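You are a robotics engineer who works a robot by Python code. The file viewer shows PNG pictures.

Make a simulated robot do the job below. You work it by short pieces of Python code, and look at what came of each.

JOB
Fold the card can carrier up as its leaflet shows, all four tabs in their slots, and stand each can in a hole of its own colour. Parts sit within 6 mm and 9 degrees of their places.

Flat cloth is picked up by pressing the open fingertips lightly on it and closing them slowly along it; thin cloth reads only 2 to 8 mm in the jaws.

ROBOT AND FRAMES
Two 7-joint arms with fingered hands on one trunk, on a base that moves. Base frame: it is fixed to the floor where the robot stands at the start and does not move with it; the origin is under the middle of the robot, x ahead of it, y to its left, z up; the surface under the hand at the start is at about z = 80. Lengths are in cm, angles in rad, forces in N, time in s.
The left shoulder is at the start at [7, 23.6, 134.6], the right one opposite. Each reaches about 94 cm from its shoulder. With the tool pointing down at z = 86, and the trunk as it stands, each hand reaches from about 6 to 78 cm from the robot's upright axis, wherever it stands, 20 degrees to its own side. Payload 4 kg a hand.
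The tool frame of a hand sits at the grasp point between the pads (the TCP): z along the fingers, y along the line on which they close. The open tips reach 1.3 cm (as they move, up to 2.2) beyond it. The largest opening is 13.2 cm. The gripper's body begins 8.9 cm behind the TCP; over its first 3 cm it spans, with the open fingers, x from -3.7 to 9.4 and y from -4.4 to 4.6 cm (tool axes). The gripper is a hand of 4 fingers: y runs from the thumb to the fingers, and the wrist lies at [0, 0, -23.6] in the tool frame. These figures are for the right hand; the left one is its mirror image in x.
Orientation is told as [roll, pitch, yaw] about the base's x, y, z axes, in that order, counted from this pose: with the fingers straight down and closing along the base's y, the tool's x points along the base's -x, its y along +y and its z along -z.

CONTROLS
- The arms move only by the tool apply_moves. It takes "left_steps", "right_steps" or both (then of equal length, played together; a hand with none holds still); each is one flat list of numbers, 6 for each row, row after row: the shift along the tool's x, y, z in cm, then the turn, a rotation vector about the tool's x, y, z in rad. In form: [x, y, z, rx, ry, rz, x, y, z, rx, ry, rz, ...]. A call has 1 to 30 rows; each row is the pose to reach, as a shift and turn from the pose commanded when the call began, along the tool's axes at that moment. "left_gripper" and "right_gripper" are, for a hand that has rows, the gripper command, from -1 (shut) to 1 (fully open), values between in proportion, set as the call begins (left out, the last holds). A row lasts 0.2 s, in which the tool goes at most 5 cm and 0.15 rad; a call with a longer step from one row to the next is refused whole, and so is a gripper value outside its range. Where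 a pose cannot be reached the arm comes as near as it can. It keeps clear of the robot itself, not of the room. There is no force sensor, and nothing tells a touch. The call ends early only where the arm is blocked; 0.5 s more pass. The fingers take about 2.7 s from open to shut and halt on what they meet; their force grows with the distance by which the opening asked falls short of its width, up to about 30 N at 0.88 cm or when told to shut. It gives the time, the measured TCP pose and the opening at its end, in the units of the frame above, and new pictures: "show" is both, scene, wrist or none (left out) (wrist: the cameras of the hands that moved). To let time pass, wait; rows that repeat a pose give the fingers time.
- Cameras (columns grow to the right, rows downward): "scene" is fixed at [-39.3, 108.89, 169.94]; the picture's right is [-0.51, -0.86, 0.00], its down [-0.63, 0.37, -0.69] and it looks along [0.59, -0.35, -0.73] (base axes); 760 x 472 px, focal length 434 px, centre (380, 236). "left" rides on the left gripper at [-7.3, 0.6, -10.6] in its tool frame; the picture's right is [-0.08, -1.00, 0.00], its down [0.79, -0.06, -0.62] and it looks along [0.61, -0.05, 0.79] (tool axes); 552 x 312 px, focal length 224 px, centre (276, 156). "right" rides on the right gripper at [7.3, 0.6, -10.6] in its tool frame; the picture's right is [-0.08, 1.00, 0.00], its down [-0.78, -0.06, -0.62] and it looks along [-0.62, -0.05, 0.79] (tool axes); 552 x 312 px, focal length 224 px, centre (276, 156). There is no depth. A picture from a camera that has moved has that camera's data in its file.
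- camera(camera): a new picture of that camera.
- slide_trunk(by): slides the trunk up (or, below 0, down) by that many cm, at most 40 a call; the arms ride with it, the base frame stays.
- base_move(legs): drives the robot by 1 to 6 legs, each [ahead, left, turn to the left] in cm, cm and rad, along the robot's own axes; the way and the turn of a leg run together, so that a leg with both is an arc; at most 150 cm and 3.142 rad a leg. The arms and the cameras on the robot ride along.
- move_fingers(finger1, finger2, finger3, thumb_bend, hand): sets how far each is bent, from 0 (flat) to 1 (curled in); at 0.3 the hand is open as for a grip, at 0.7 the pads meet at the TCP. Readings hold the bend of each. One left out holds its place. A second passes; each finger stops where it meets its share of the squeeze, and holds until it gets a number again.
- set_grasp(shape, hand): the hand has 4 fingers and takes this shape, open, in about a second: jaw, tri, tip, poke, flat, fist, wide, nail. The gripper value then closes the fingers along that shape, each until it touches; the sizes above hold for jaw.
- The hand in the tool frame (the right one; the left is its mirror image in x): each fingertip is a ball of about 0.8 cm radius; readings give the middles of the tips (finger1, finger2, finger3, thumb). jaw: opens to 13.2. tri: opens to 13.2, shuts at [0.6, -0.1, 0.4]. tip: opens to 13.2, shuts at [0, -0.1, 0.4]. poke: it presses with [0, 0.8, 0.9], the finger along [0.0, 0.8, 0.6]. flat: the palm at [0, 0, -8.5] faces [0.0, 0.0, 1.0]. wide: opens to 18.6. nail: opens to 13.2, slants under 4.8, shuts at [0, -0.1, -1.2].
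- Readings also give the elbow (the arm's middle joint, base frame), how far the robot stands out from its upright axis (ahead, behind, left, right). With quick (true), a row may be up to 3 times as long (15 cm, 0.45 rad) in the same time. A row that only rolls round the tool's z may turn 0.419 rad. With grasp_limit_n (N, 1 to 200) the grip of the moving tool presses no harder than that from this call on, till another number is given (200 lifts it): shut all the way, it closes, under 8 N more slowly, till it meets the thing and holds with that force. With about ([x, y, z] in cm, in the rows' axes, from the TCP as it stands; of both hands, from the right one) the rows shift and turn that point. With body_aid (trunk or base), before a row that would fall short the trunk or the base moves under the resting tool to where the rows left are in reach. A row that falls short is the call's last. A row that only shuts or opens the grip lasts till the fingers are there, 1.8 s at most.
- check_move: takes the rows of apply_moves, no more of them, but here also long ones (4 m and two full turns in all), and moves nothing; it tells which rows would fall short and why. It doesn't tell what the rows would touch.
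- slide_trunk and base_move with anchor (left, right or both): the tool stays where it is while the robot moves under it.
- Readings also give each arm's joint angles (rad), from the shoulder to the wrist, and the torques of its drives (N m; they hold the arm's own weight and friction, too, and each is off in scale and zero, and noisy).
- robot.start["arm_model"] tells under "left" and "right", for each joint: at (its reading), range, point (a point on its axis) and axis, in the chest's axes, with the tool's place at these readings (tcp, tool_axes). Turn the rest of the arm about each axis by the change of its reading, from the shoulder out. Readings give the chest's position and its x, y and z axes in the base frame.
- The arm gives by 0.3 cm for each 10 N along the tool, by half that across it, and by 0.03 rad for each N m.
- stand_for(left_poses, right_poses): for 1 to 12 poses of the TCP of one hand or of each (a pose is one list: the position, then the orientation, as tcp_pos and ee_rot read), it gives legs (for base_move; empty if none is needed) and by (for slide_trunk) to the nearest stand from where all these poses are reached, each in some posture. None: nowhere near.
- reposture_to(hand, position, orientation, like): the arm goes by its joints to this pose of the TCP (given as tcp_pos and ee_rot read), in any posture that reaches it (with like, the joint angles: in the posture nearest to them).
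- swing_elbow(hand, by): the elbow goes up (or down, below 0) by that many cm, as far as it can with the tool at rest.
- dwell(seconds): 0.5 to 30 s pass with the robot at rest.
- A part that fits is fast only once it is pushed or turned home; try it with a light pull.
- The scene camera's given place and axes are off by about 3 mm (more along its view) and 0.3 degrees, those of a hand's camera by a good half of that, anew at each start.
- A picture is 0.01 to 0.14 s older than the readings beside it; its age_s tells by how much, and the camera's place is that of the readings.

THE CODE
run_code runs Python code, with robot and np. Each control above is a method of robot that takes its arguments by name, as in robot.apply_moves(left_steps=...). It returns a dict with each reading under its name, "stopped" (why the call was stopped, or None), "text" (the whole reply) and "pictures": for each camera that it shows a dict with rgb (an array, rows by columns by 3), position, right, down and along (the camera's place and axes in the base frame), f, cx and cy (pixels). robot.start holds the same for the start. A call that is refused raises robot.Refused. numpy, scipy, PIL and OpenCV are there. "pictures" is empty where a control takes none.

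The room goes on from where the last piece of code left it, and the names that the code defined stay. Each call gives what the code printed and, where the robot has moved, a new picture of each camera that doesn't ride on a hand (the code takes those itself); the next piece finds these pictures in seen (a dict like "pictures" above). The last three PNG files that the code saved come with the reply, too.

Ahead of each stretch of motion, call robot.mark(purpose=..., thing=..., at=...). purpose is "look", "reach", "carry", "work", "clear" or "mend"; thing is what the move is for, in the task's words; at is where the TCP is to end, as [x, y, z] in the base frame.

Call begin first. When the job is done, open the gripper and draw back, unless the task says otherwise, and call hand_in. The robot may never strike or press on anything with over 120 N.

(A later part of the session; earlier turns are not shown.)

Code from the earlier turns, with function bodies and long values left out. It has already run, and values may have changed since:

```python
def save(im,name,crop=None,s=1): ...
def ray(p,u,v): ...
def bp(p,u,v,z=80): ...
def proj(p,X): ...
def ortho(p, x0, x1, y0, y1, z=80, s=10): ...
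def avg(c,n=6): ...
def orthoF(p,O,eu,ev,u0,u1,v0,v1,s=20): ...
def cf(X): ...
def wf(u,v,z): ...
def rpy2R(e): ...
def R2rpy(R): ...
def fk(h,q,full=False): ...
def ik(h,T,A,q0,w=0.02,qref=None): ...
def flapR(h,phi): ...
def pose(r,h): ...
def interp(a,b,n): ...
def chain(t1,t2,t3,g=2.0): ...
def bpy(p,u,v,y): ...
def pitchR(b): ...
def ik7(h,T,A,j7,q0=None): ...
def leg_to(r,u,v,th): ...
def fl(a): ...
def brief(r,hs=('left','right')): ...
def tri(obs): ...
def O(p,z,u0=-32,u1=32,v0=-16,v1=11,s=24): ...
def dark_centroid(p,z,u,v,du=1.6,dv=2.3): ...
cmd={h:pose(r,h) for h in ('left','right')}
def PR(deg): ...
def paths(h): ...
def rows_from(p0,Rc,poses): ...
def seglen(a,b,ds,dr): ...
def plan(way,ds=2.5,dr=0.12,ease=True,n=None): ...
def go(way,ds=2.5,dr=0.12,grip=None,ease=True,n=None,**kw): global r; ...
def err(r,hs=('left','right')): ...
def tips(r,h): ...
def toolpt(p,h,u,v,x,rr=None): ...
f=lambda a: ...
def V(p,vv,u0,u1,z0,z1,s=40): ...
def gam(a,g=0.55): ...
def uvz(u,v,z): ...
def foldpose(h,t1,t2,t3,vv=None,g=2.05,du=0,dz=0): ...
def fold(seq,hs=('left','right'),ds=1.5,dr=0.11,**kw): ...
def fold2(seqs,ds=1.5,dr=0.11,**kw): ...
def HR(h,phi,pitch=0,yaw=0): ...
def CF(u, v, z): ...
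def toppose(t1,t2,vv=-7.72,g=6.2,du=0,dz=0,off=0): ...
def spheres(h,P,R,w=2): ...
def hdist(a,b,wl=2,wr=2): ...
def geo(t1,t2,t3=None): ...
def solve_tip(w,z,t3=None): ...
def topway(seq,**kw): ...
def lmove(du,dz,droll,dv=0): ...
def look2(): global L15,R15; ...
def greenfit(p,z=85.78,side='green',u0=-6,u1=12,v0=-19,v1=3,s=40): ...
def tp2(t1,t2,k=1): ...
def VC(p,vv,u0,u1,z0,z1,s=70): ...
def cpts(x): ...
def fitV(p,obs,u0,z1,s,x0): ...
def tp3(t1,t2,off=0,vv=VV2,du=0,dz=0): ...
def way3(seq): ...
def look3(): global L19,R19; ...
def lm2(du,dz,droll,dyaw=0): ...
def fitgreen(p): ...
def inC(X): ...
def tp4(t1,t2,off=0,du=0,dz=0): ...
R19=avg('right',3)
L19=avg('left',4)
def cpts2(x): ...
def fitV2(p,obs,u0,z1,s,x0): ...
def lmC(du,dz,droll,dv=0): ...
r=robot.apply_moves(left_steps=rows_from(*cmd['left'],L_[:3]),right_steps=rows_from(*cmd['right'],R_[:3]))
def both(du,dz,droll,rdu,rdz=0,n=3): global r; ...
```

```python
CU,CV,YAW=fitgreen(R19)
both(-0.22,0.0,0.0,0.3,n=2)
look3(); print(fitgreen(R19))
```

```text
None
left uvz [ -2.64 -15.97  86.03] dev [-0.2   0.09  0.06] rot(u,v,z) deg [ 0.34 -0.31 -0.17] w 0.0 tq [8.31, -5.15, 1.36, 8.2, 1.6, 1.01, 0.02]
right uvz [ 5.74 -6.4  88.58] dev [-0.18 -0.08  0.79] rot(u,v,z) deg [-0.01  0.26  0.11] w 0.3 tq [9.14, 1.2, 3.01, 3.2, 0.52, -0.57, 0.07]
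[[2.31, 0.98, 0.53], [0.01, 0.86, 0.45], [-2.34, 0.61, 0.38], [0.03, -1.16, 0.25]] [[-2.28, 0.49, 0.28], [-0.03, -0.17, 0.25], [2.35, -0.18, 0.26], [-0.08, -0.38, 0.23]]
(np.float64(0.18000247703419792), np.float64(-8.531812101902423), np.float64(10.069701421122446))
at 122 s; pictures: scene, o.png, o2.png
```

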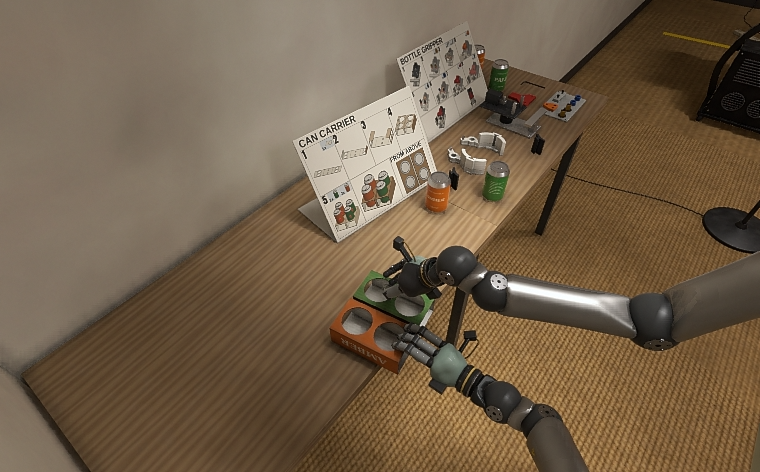

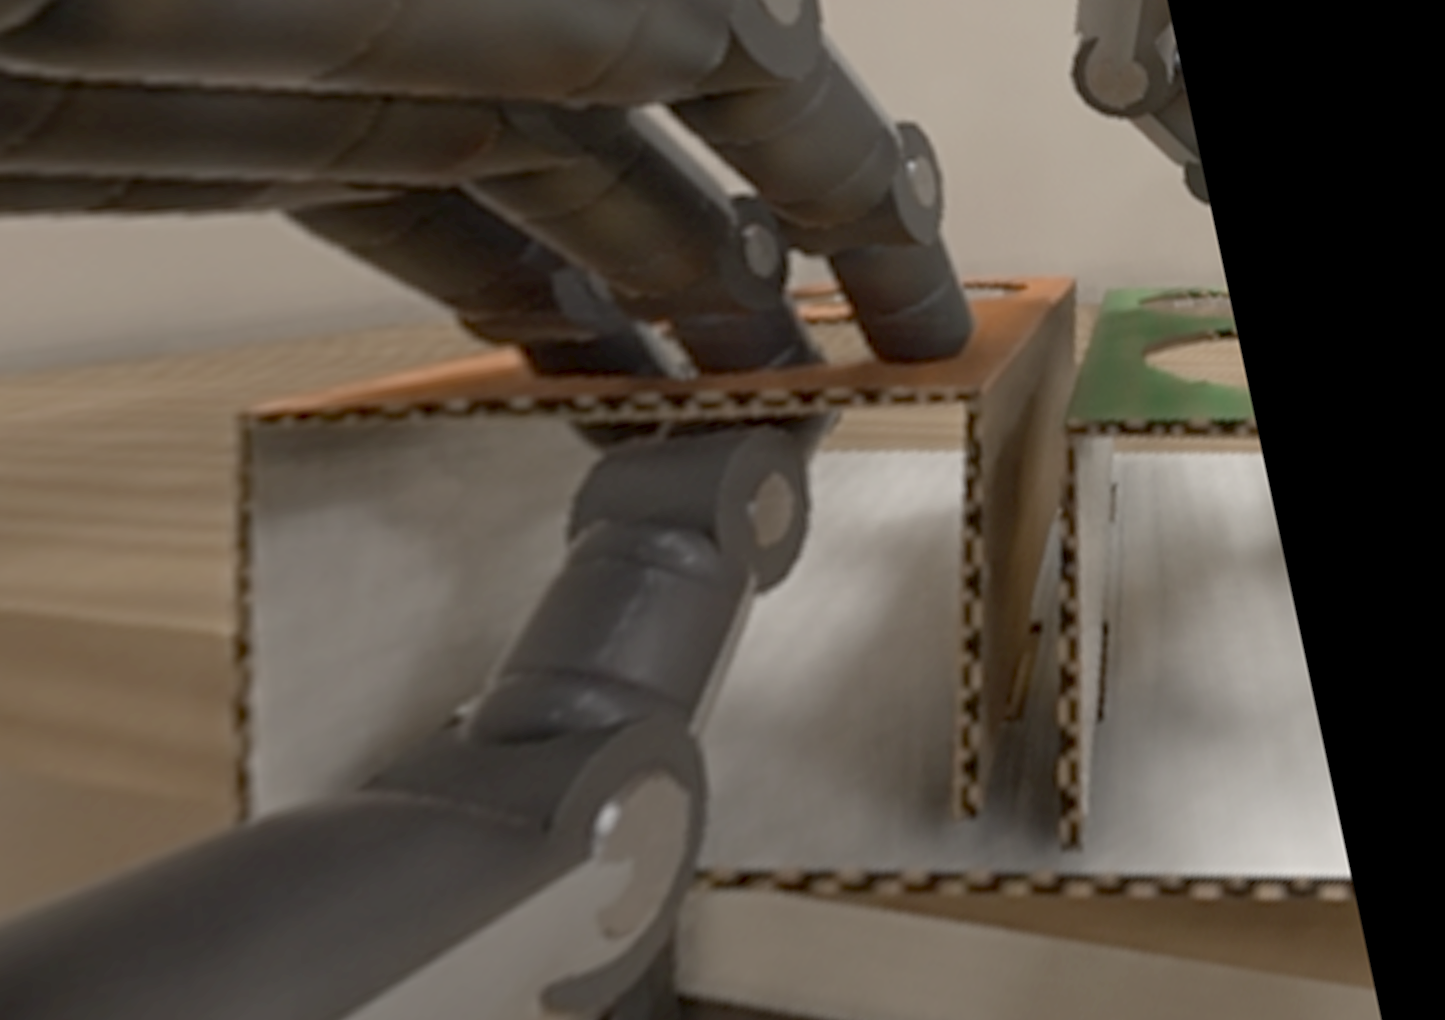

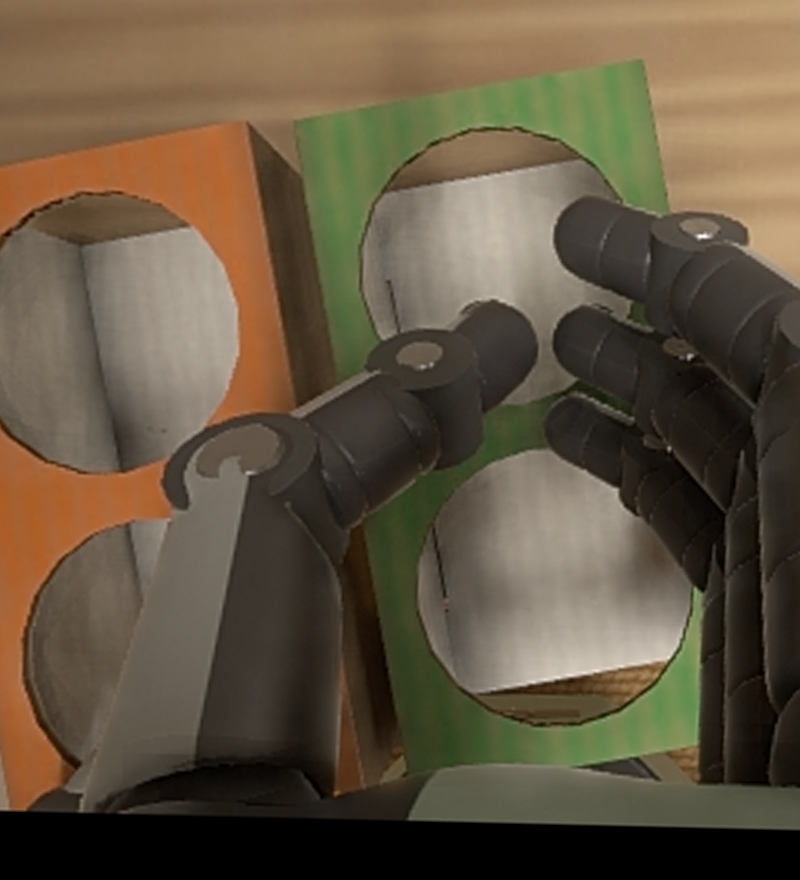

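```python
L_=[lmC(0.1,0,0),lmC(0.15,-0.12,0.8),lmC(0.2,-0.25,1.6),lmC(0.22,-0.36,2.2)]
robot.mark(purpose='work',thing='can carrier: left tabs into their slots',at=[float(x) for x in L_[-1][0]])
r=robot.apply_moves(left_steps=rows_from(*cmd['left'],L_)); cmd['left']=L_[-1]
print(r['stopped']); err(r); print(r['left_fingertips'])
look3(); print(fitgreen(R19))
```

```text
None
left uvz [ -2.49 -15.91  85.76] dev [-0.27  0.12  0.15] rot(u,v,z) deg [ 0.64 -0.64 -0.08] w 0.0 tq [7.71, -5.63, 0.39, 6.82, 0.38, 0.32, -0.02]
right uvz [ 5.66 -6.35 88.52] dev [-0.26 -0.02  0.73] rot(u,v,z) deg [0.05 0.31 0.09] w 0.29 tq [9.49, 2.02, 3.02, 1.77, 0.71, -0.71, 0.04]
[[-2.3, 0.6, 0.44], [-0.03, -0.17, 0.25], [2.32, -0.31, 0.23], [-0.08, -0.38, 0.23]]
(np.float64(0.29860362103073657), np.float64(-8.459856695837535), np.float64(10.443441390554684))
at 123 s; pictures: scene, o.png, o2.png
```

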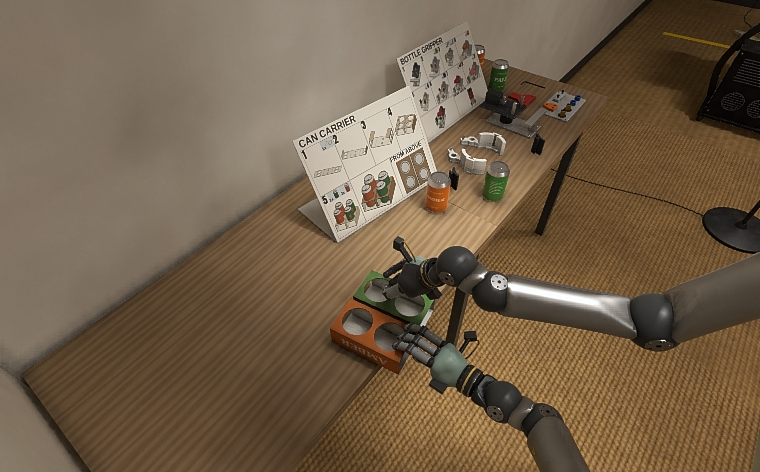

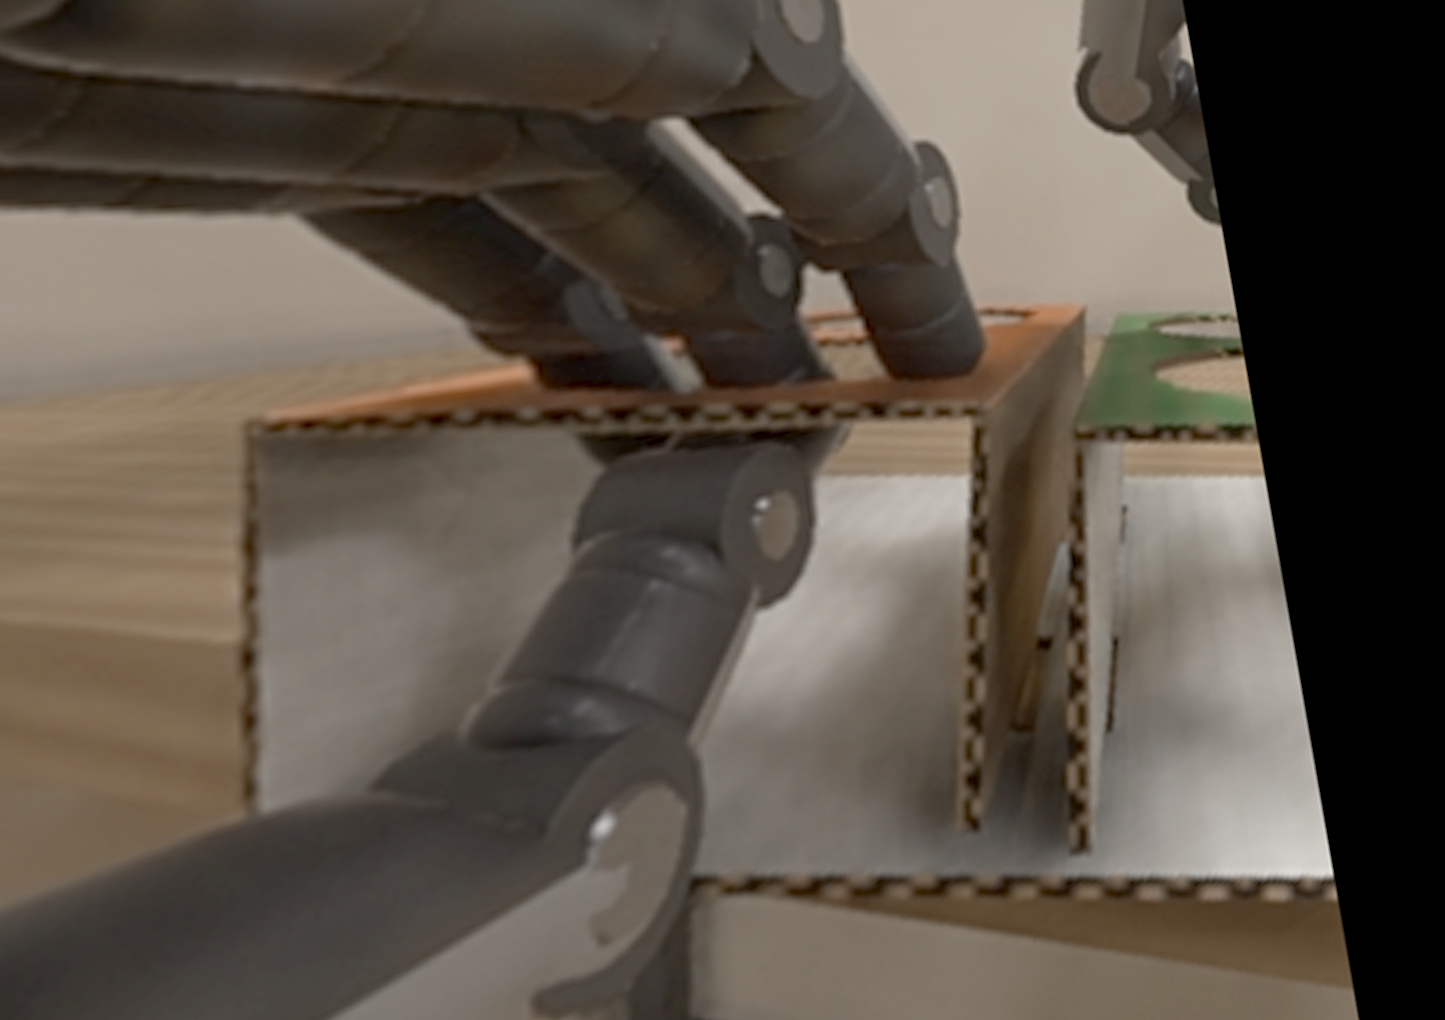

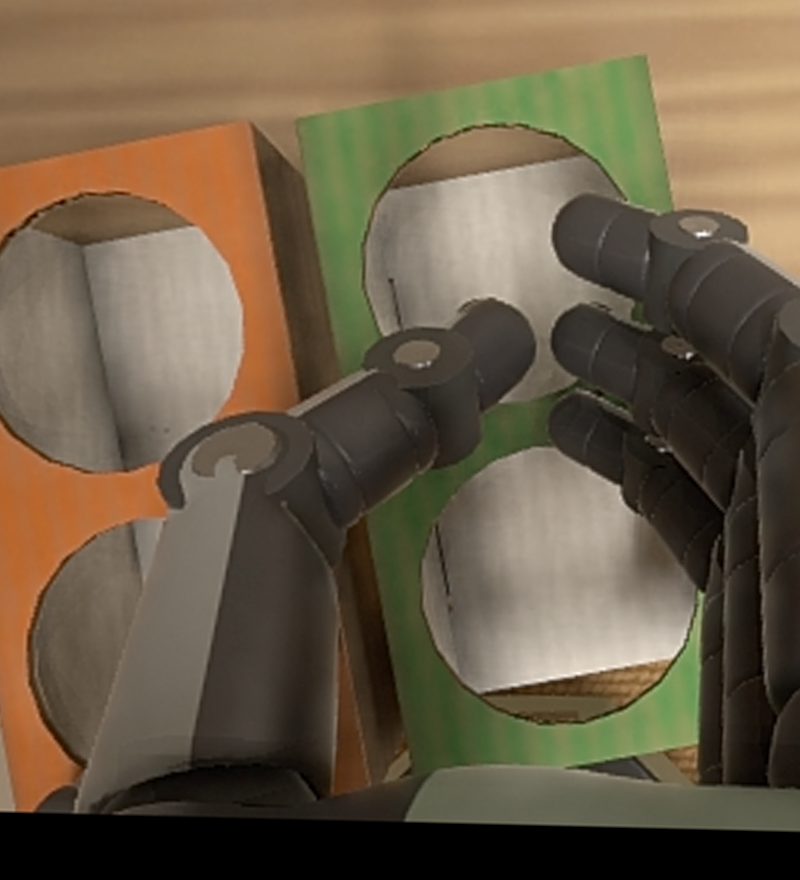

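```python
CU,CV,YAW=fitgreen(R19)
both(0.1,0.05,0.0,-0.35,n=2)
look3(); print(fitgreen(R19))
```

```text
None
left uvz [ -2.39 -16.07  85.79] dev [-0.27 -0.07  0.13] rot(u,v,z) deg [ 0.59 -0.7  -0.08] w 0.0 tq [7.84, -6.35, 0.43, 5.92, 0.26, 0.22, -0.03]
right uvz [ 5.3  -6.53 88.61] dev [-0.28 -0.14  0.82] rot(u,v,z) deg [0.16 0.22 0.01] w 0.37 tq [9.3, 2.4, 3.18, 1.85, 1.02, -0.77, 0.09]
[[2.31, 0.98, 0.53], [0.01, 0.86, 0.45], [-2.34, 1.08, 0.55], [0.03, -1.16, 0.25]] [[-2.3, 0.6, 0.44], [-0.02, 0.85, 0.71], [2.32, -0.31, 0.23], [-0.08, -0.38, 0.23]]
(np.float64(0.17682194008288565), np.float64(-8.701228410841836), np.float64(10.525092177755127))
at 124 s; pictures: scene, o.png, o2.png
```

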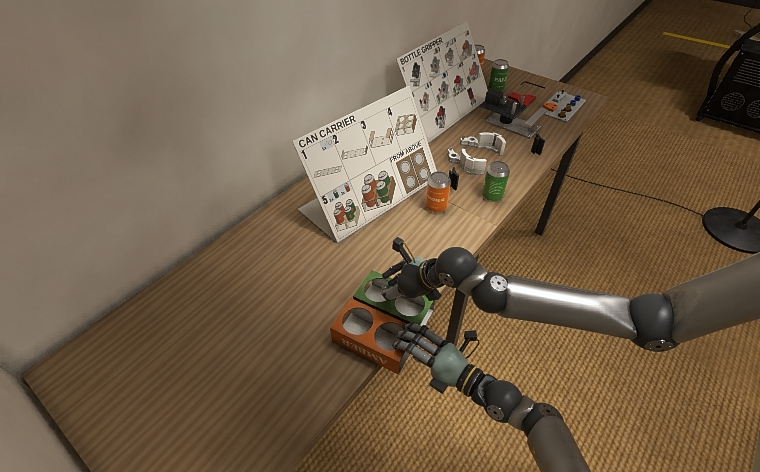

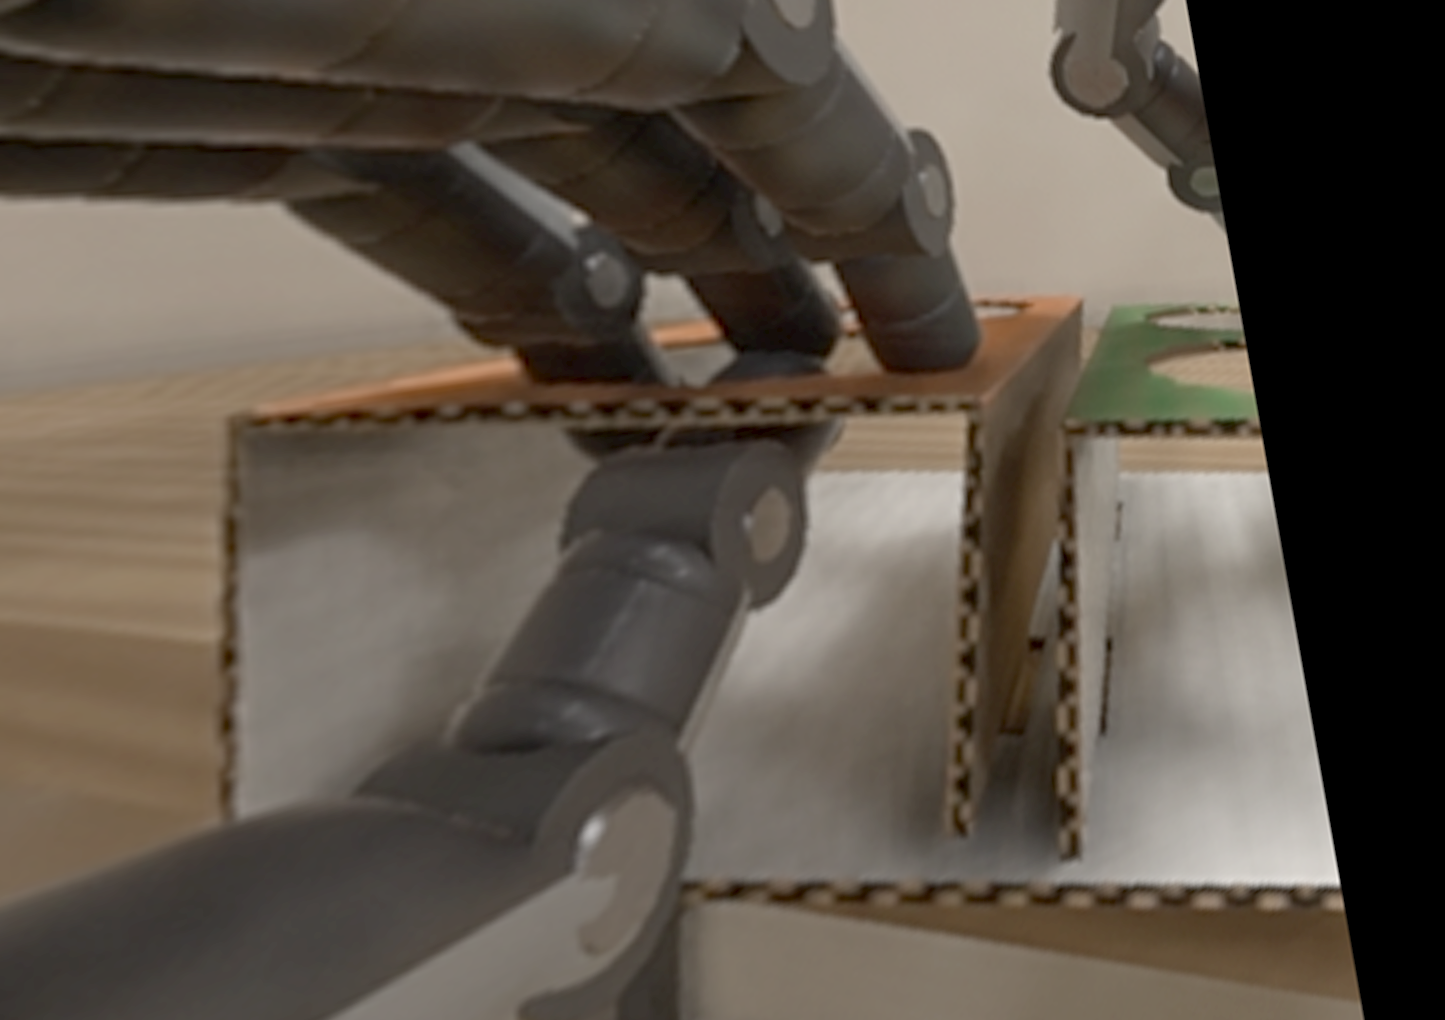

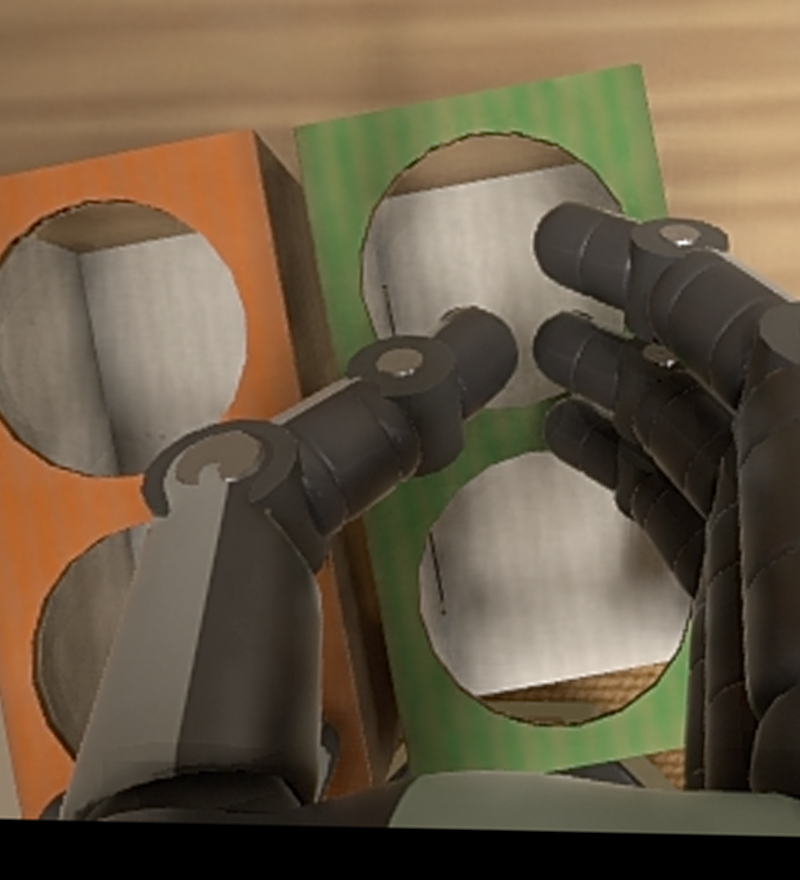

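```python
L_=[lmC(0.0,0.2,-1.3),lmC(0.14,0.2,-1.3)]
r=robot.apply_moves(left_steps=rows_from(*cmd['left'],L_)); cmd['left']=L_[-1]
print(r['stopped']); err(r); print(r['left_fingertips'],r['right_fingertips'])
look3(); print(fitgreen(R19))
```

```text
None
left uvz [ -2.38 -16.01  85.94] dev [-0.39 -0.03  0.08] rot(u,v,z) deg [ 0.42 -0.28 -0.35] w 0.0 tq [9.86, -6.97, 0.26, 8.11, 0.73, 1.1, 0.0]
right uvz [ 5.35 -6.5  88.61] dev [-0.22 -0.11  0.82] rot(u,v,z) deg [ 0.16  0.13 -0.06] w 0.37 tq [8.57, 2.47, 2.71, 2.0, 0.74, -0.87, 0.07]
[[-2.31, 0.44, 0.37], [-0.02, 0.85, 0.71], [2.28, -0.28, 0.08], [-0.08, -0.38, 0.23]] [[2.31, 0.98, 0.53], [0.01, 0.86, 0.45], [-2.26, 1.08, 0.5], [0.03, -1.16, 0.25]]
(np.float64(0.26558410178126923), np.float64(-8.702051656753884), np.float64(10.786925913928307))
at 125 s; pictures: scene, o.png, o2.png
```

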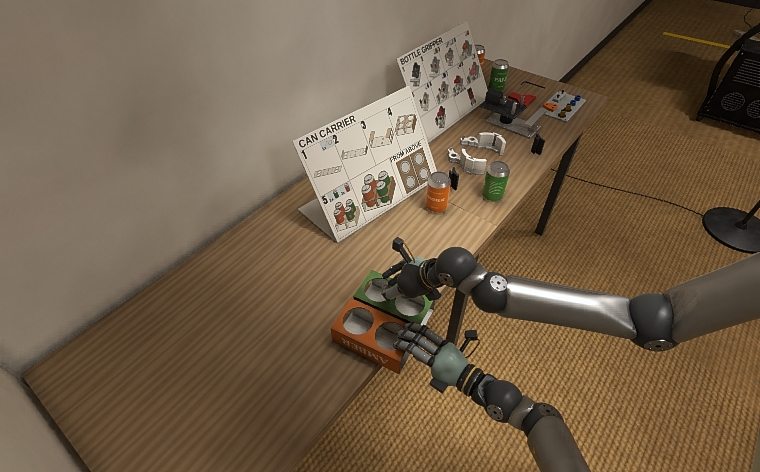

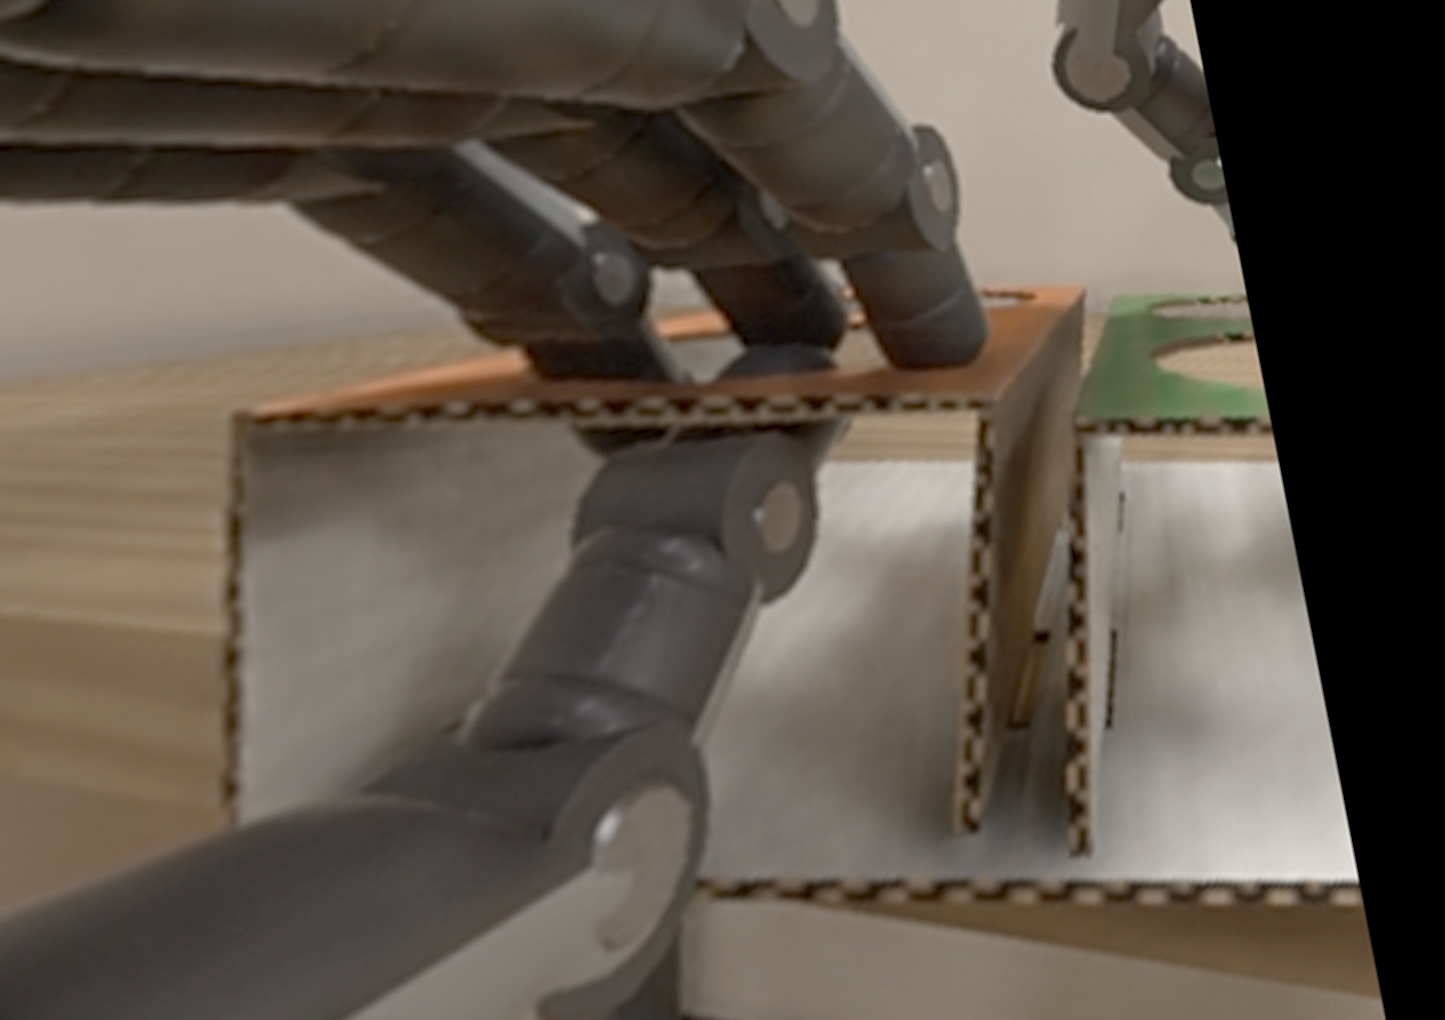

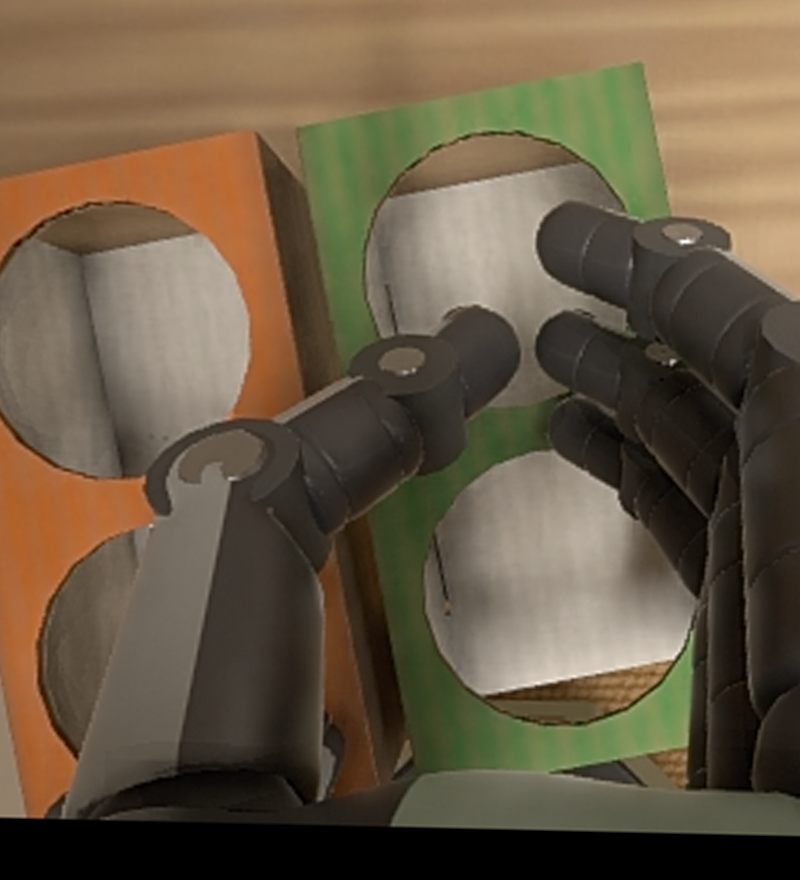

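```python
L_=[lmC(0.0,0.12,-0.8),lmC(0.05,0.2,-1.3)]
r=robot.apply_moves(left_steps=rows_from(*cmd['left'],L_)); cmd['left']=L_[-1]
print(r['stopped']); err(r); print(r['left_fingertips'],r['right_fingertips'])
look3(); print(fitgreen(R19))
```

```text
None
left uvz [ -2.13 -15.95  86.08] dev [-0.19  0.02  0.02] rot(u,v,z) deg [ 0.37 -0.2  -0.27] w 0.0 tq [10.33, -6.96, 1.09, 8.66, 0.81, 1.4, 0.07]
right uvz [ 5.44 -6.34 88.72] dev [-0.13  0.05  0.93] rot(u,v,z) deg [0.05 0.09 0.02] w 0.37 tq [8.18, 1.77, 2.14, 0.98, 0.48, -0.99, 0.13]
[[-2.28, 0.38, 0.44], [-0.02, 0.85, 0.71], [2.28, -0.28, 0.08], [-0.08, -0.38, 0.23]] [[2.31, 0.98, 0.53], [0.01, 0.86, 0.45], [-2.27, 1.22, 0.61], [0.03, -1.16, 0.25]]
(np.float64(0.5013887730332371), np.float64(-8.371488754848505), np.float64(10.455475047428674))
at 125 s; pictures: scene, o.png, o2.png
```

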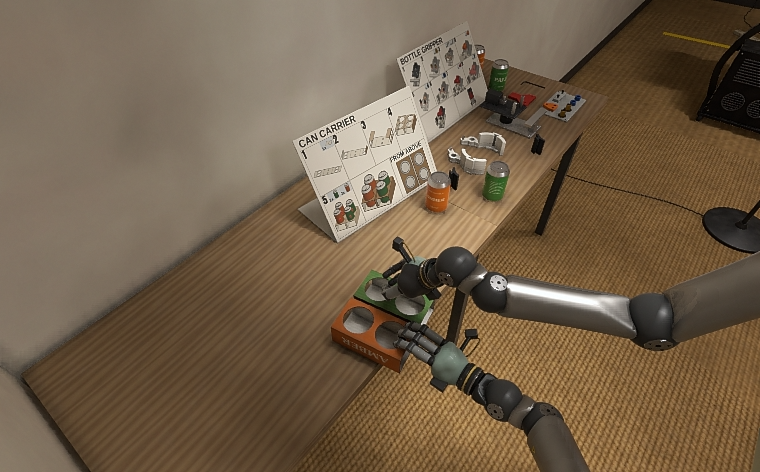

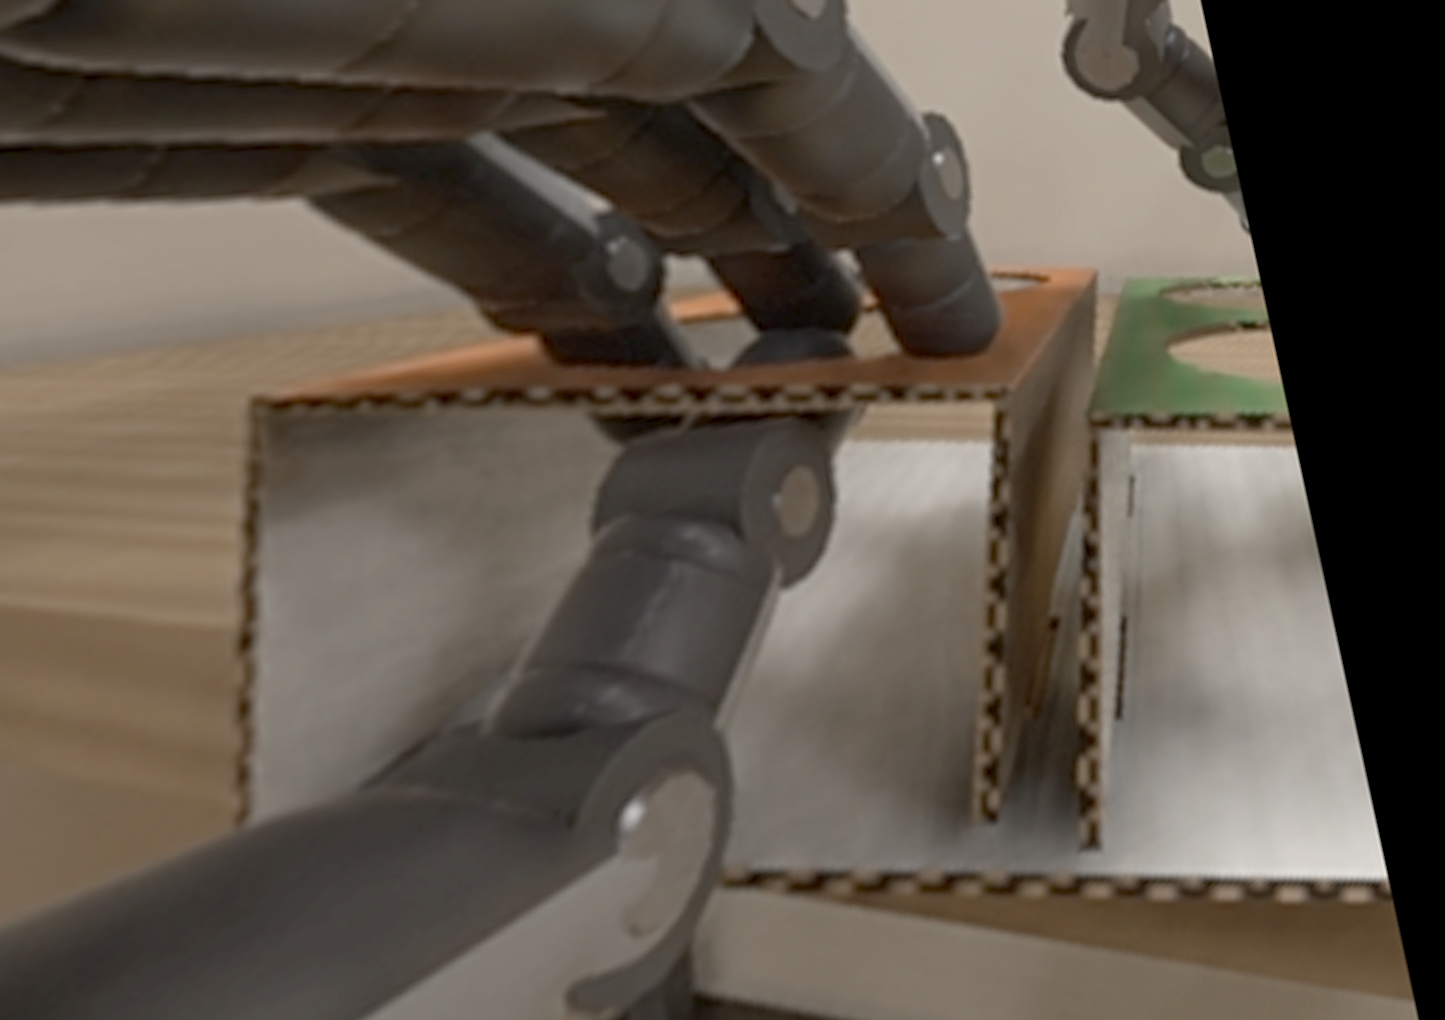

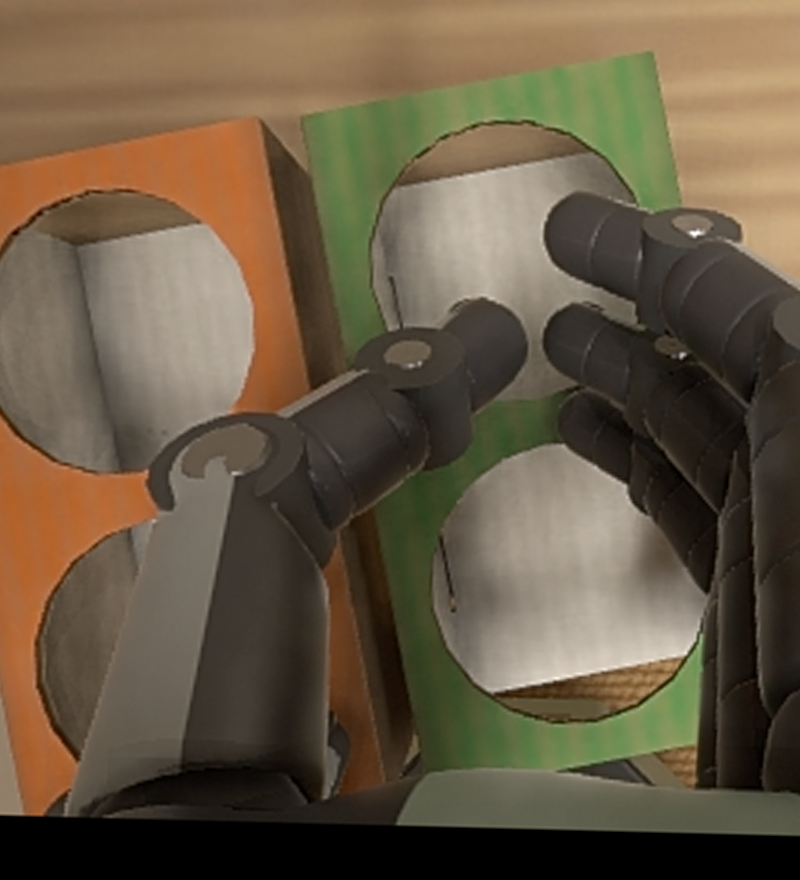

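```python
L20=avg('left',10)
save(gam(VC(L20,-5.63,-2.5,2.5,79,83,220),0.55),'o.png')
save(gam(VC(L19,-8.62,-2,3,79.5,87.5,150),0.6),'o2.png')
print(inC(L20['position']))
```

```text
[  1.5  -18.51  88.14]
at 125 s; pictures: o.png, o2.png
```

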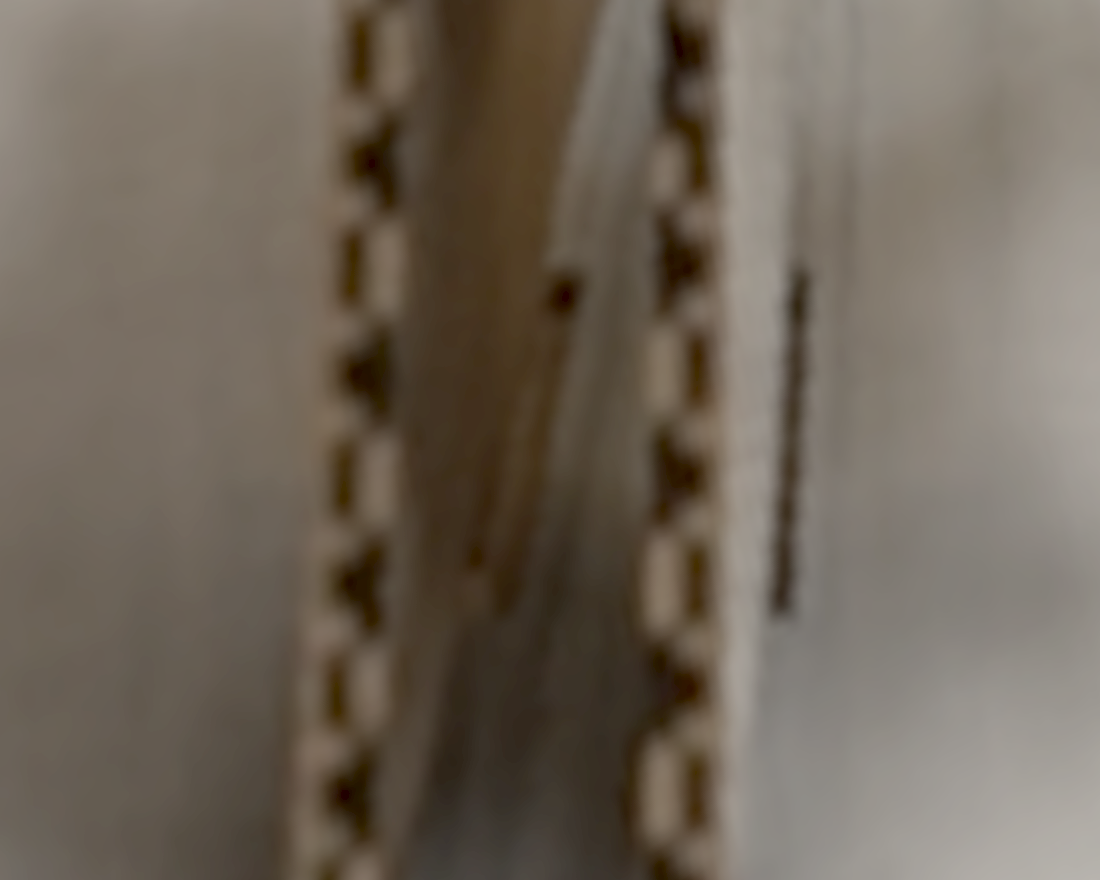

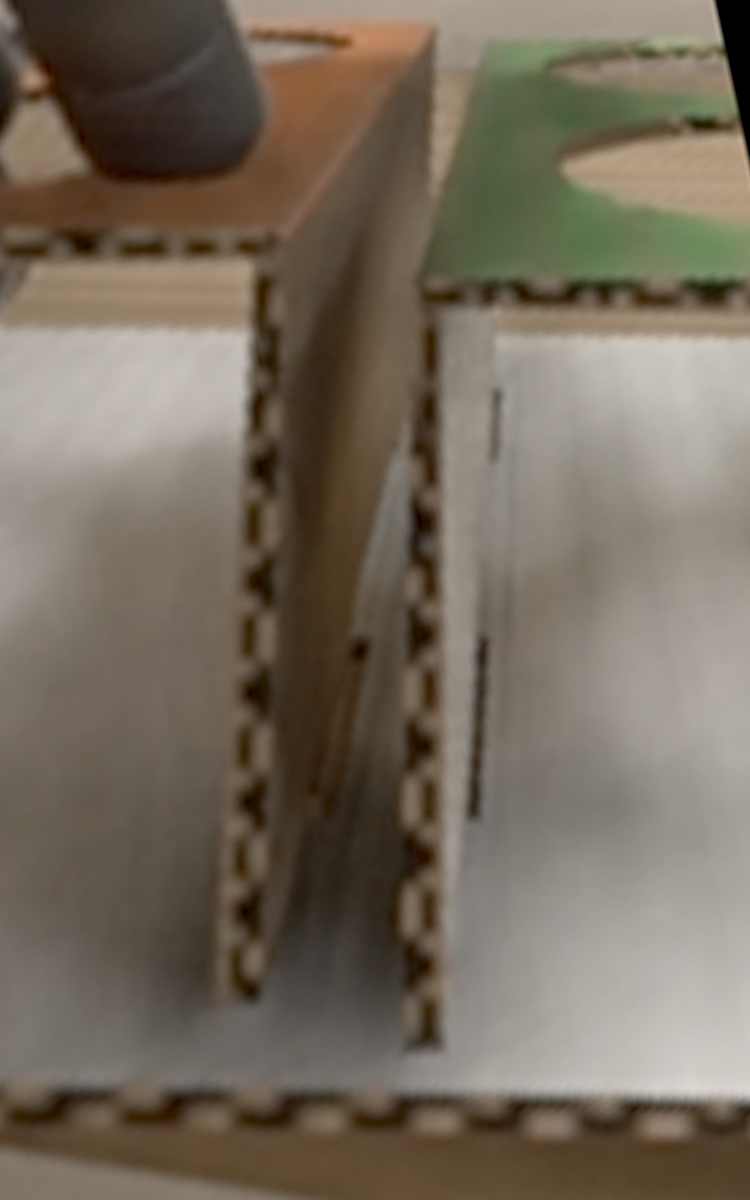

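```python
CU,CV,YAW=fitgreen(R19)
both(0.08,0.03,0.0,-0.18,n=1)
look3(); print(fitgreen(R19))
save(gam(VC(L19,-5.63,-2.5,2.5,79,83,220),0.55),'o2.png')
```

```text
None
left uvz [ -1.96 -15.83  85.96] dev [-0.11  0.13 -0.13] rot(u,v,z) deg [ 0.37 -0.2  -0.27] w 0.0 tq [10.49, -7.22, 0.61, 9.04, 0.88, 1.54, -0.01]
right uvz [ 5.48 -6.36 88.71] dev [0.08 0.07 0.92] rot(u,v,z) deg [ 0.16 -0.04  0.02] w 0.33 tq [7.28, 0.06, 1.29, 1.71, 0.06, -1.28, 0.19]
[[2.31, 0.98, 0.53], [0.01, 0.86, 0.45], [-2.36, 1.11, 0.63], [0.03, -1.16, 0.25]] [[-2.28, 0.38, 0.44], [-0.02, 0.85, 0.71], [2.28, -0.28, 0.08], [-0.08, -0.38, 0.23]]
(np.float64(0.536639762133754), np.float64(-8.590787666934583), np.float64(10.74689283949926))
at 127 s; pictures: scene, o.png, o2.png
```

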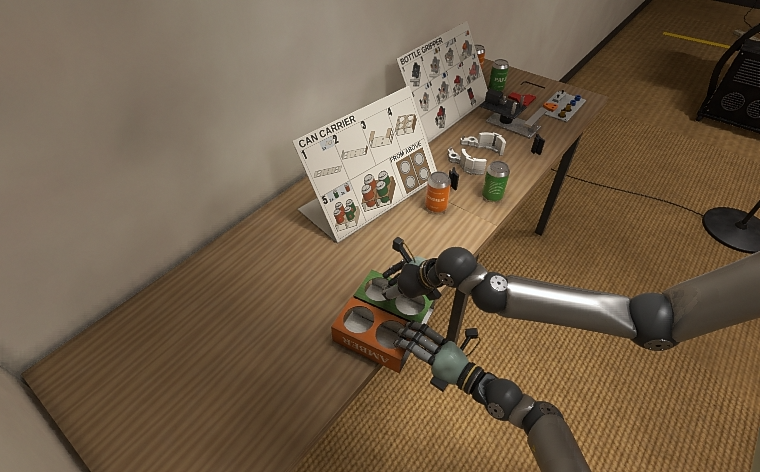

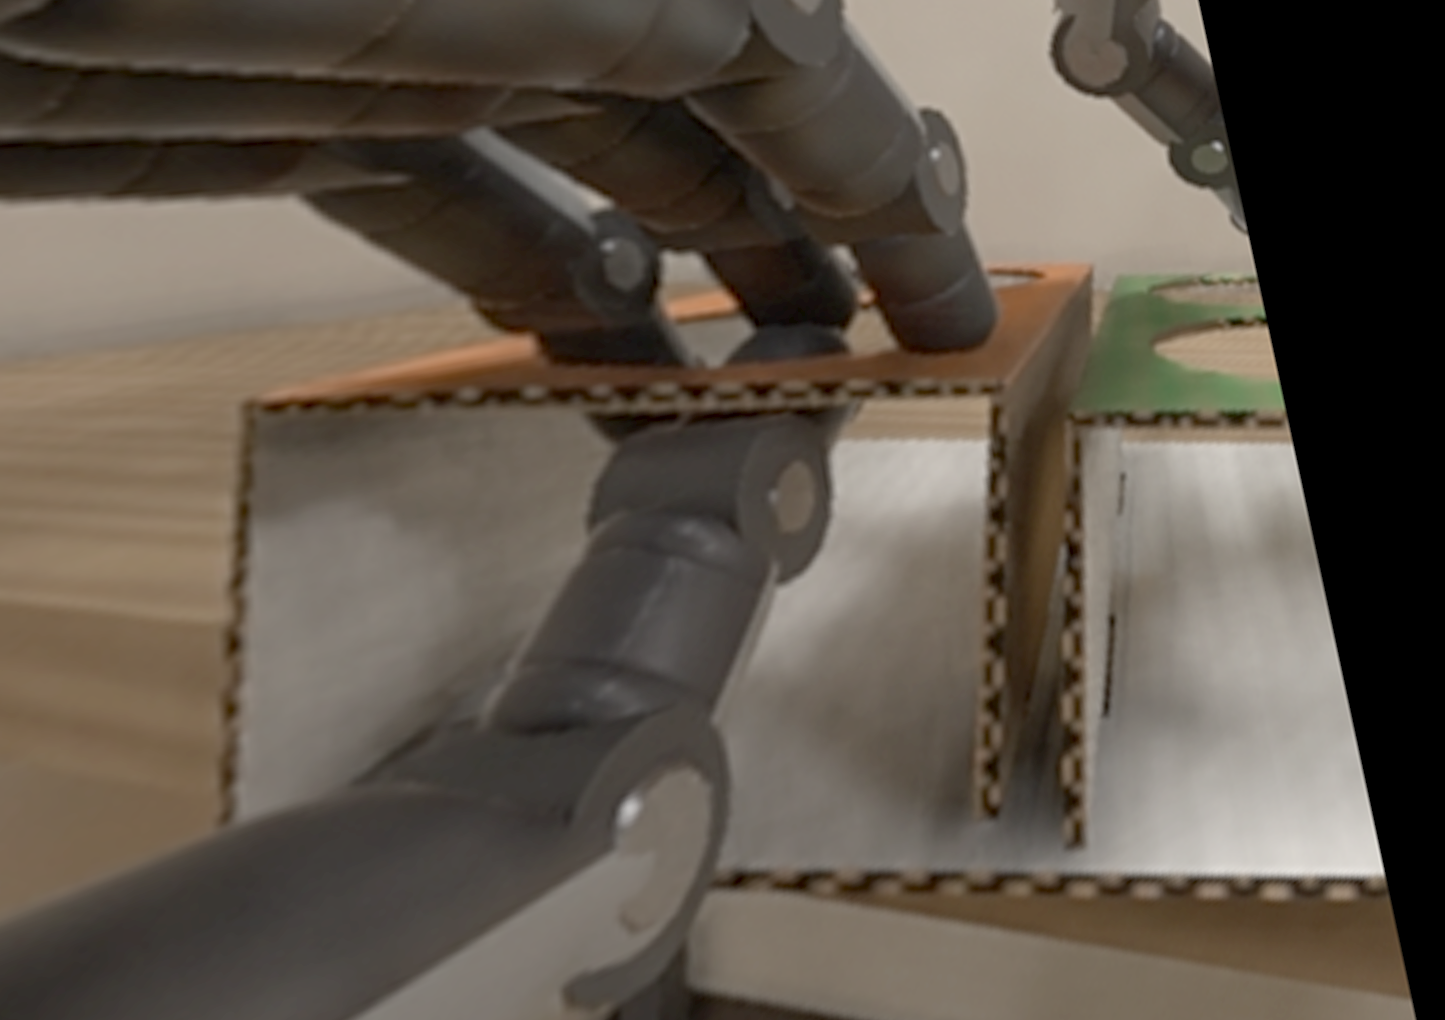

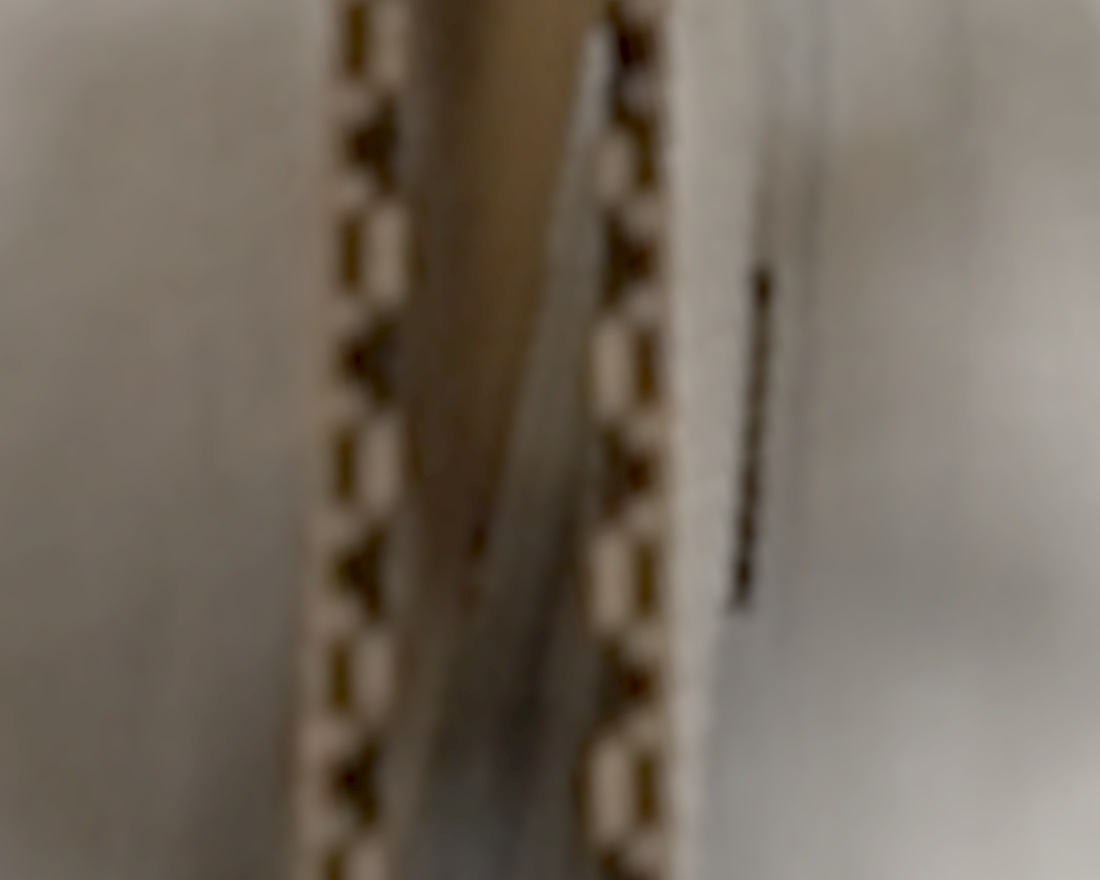

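```python
CU,CV,YAW=fitgreen(R19)
both(-0.12,-0.04,0.2,0.15,n=1)
look3(); print(fitgreen(R19))
save(gam(VC(L19,-5.63,-2.5,2.5,79,83,220),0.55),'o2.png')
```

```text
None
left uvz [ -1.97 -15.84  85.98] dev [ 0.01  0.14 -0.07] rot(u,v,z) deg [ 0.41 -0.51 -0.27] w 0.0 tq [10.83, -7.5, 1.07, 8.54, 1.05, 1.5, 0.03]
right uvz [ 5.5  -6.37 88.7 ] dev [-0.05  0.03  0.91] rot(u,v,z) deg [ 0.16 -0.04  0.02] w 0.34 tq [6.96, -0.5, 1.39, 1.81, -0.08, -1.14, 0.23]
[[2.31, 0.98, 0.53], [0.01, 0.86, 0.45], [-2.32, 1.01, 0.47], [0.03, -1.16, 0.25]] [[-2.28, 0.38, 0.44], [-0.02, 0.85, 0.71], [2.28, -0.32, 0.2], [-0.08, -0.38, 0.23]]
(np.float64(0.3989851770381465), np.float64(-8.498706617395749), np.float64(10.898493159934445))
at 127 s; pictures: scene, o.png, o2.png
```

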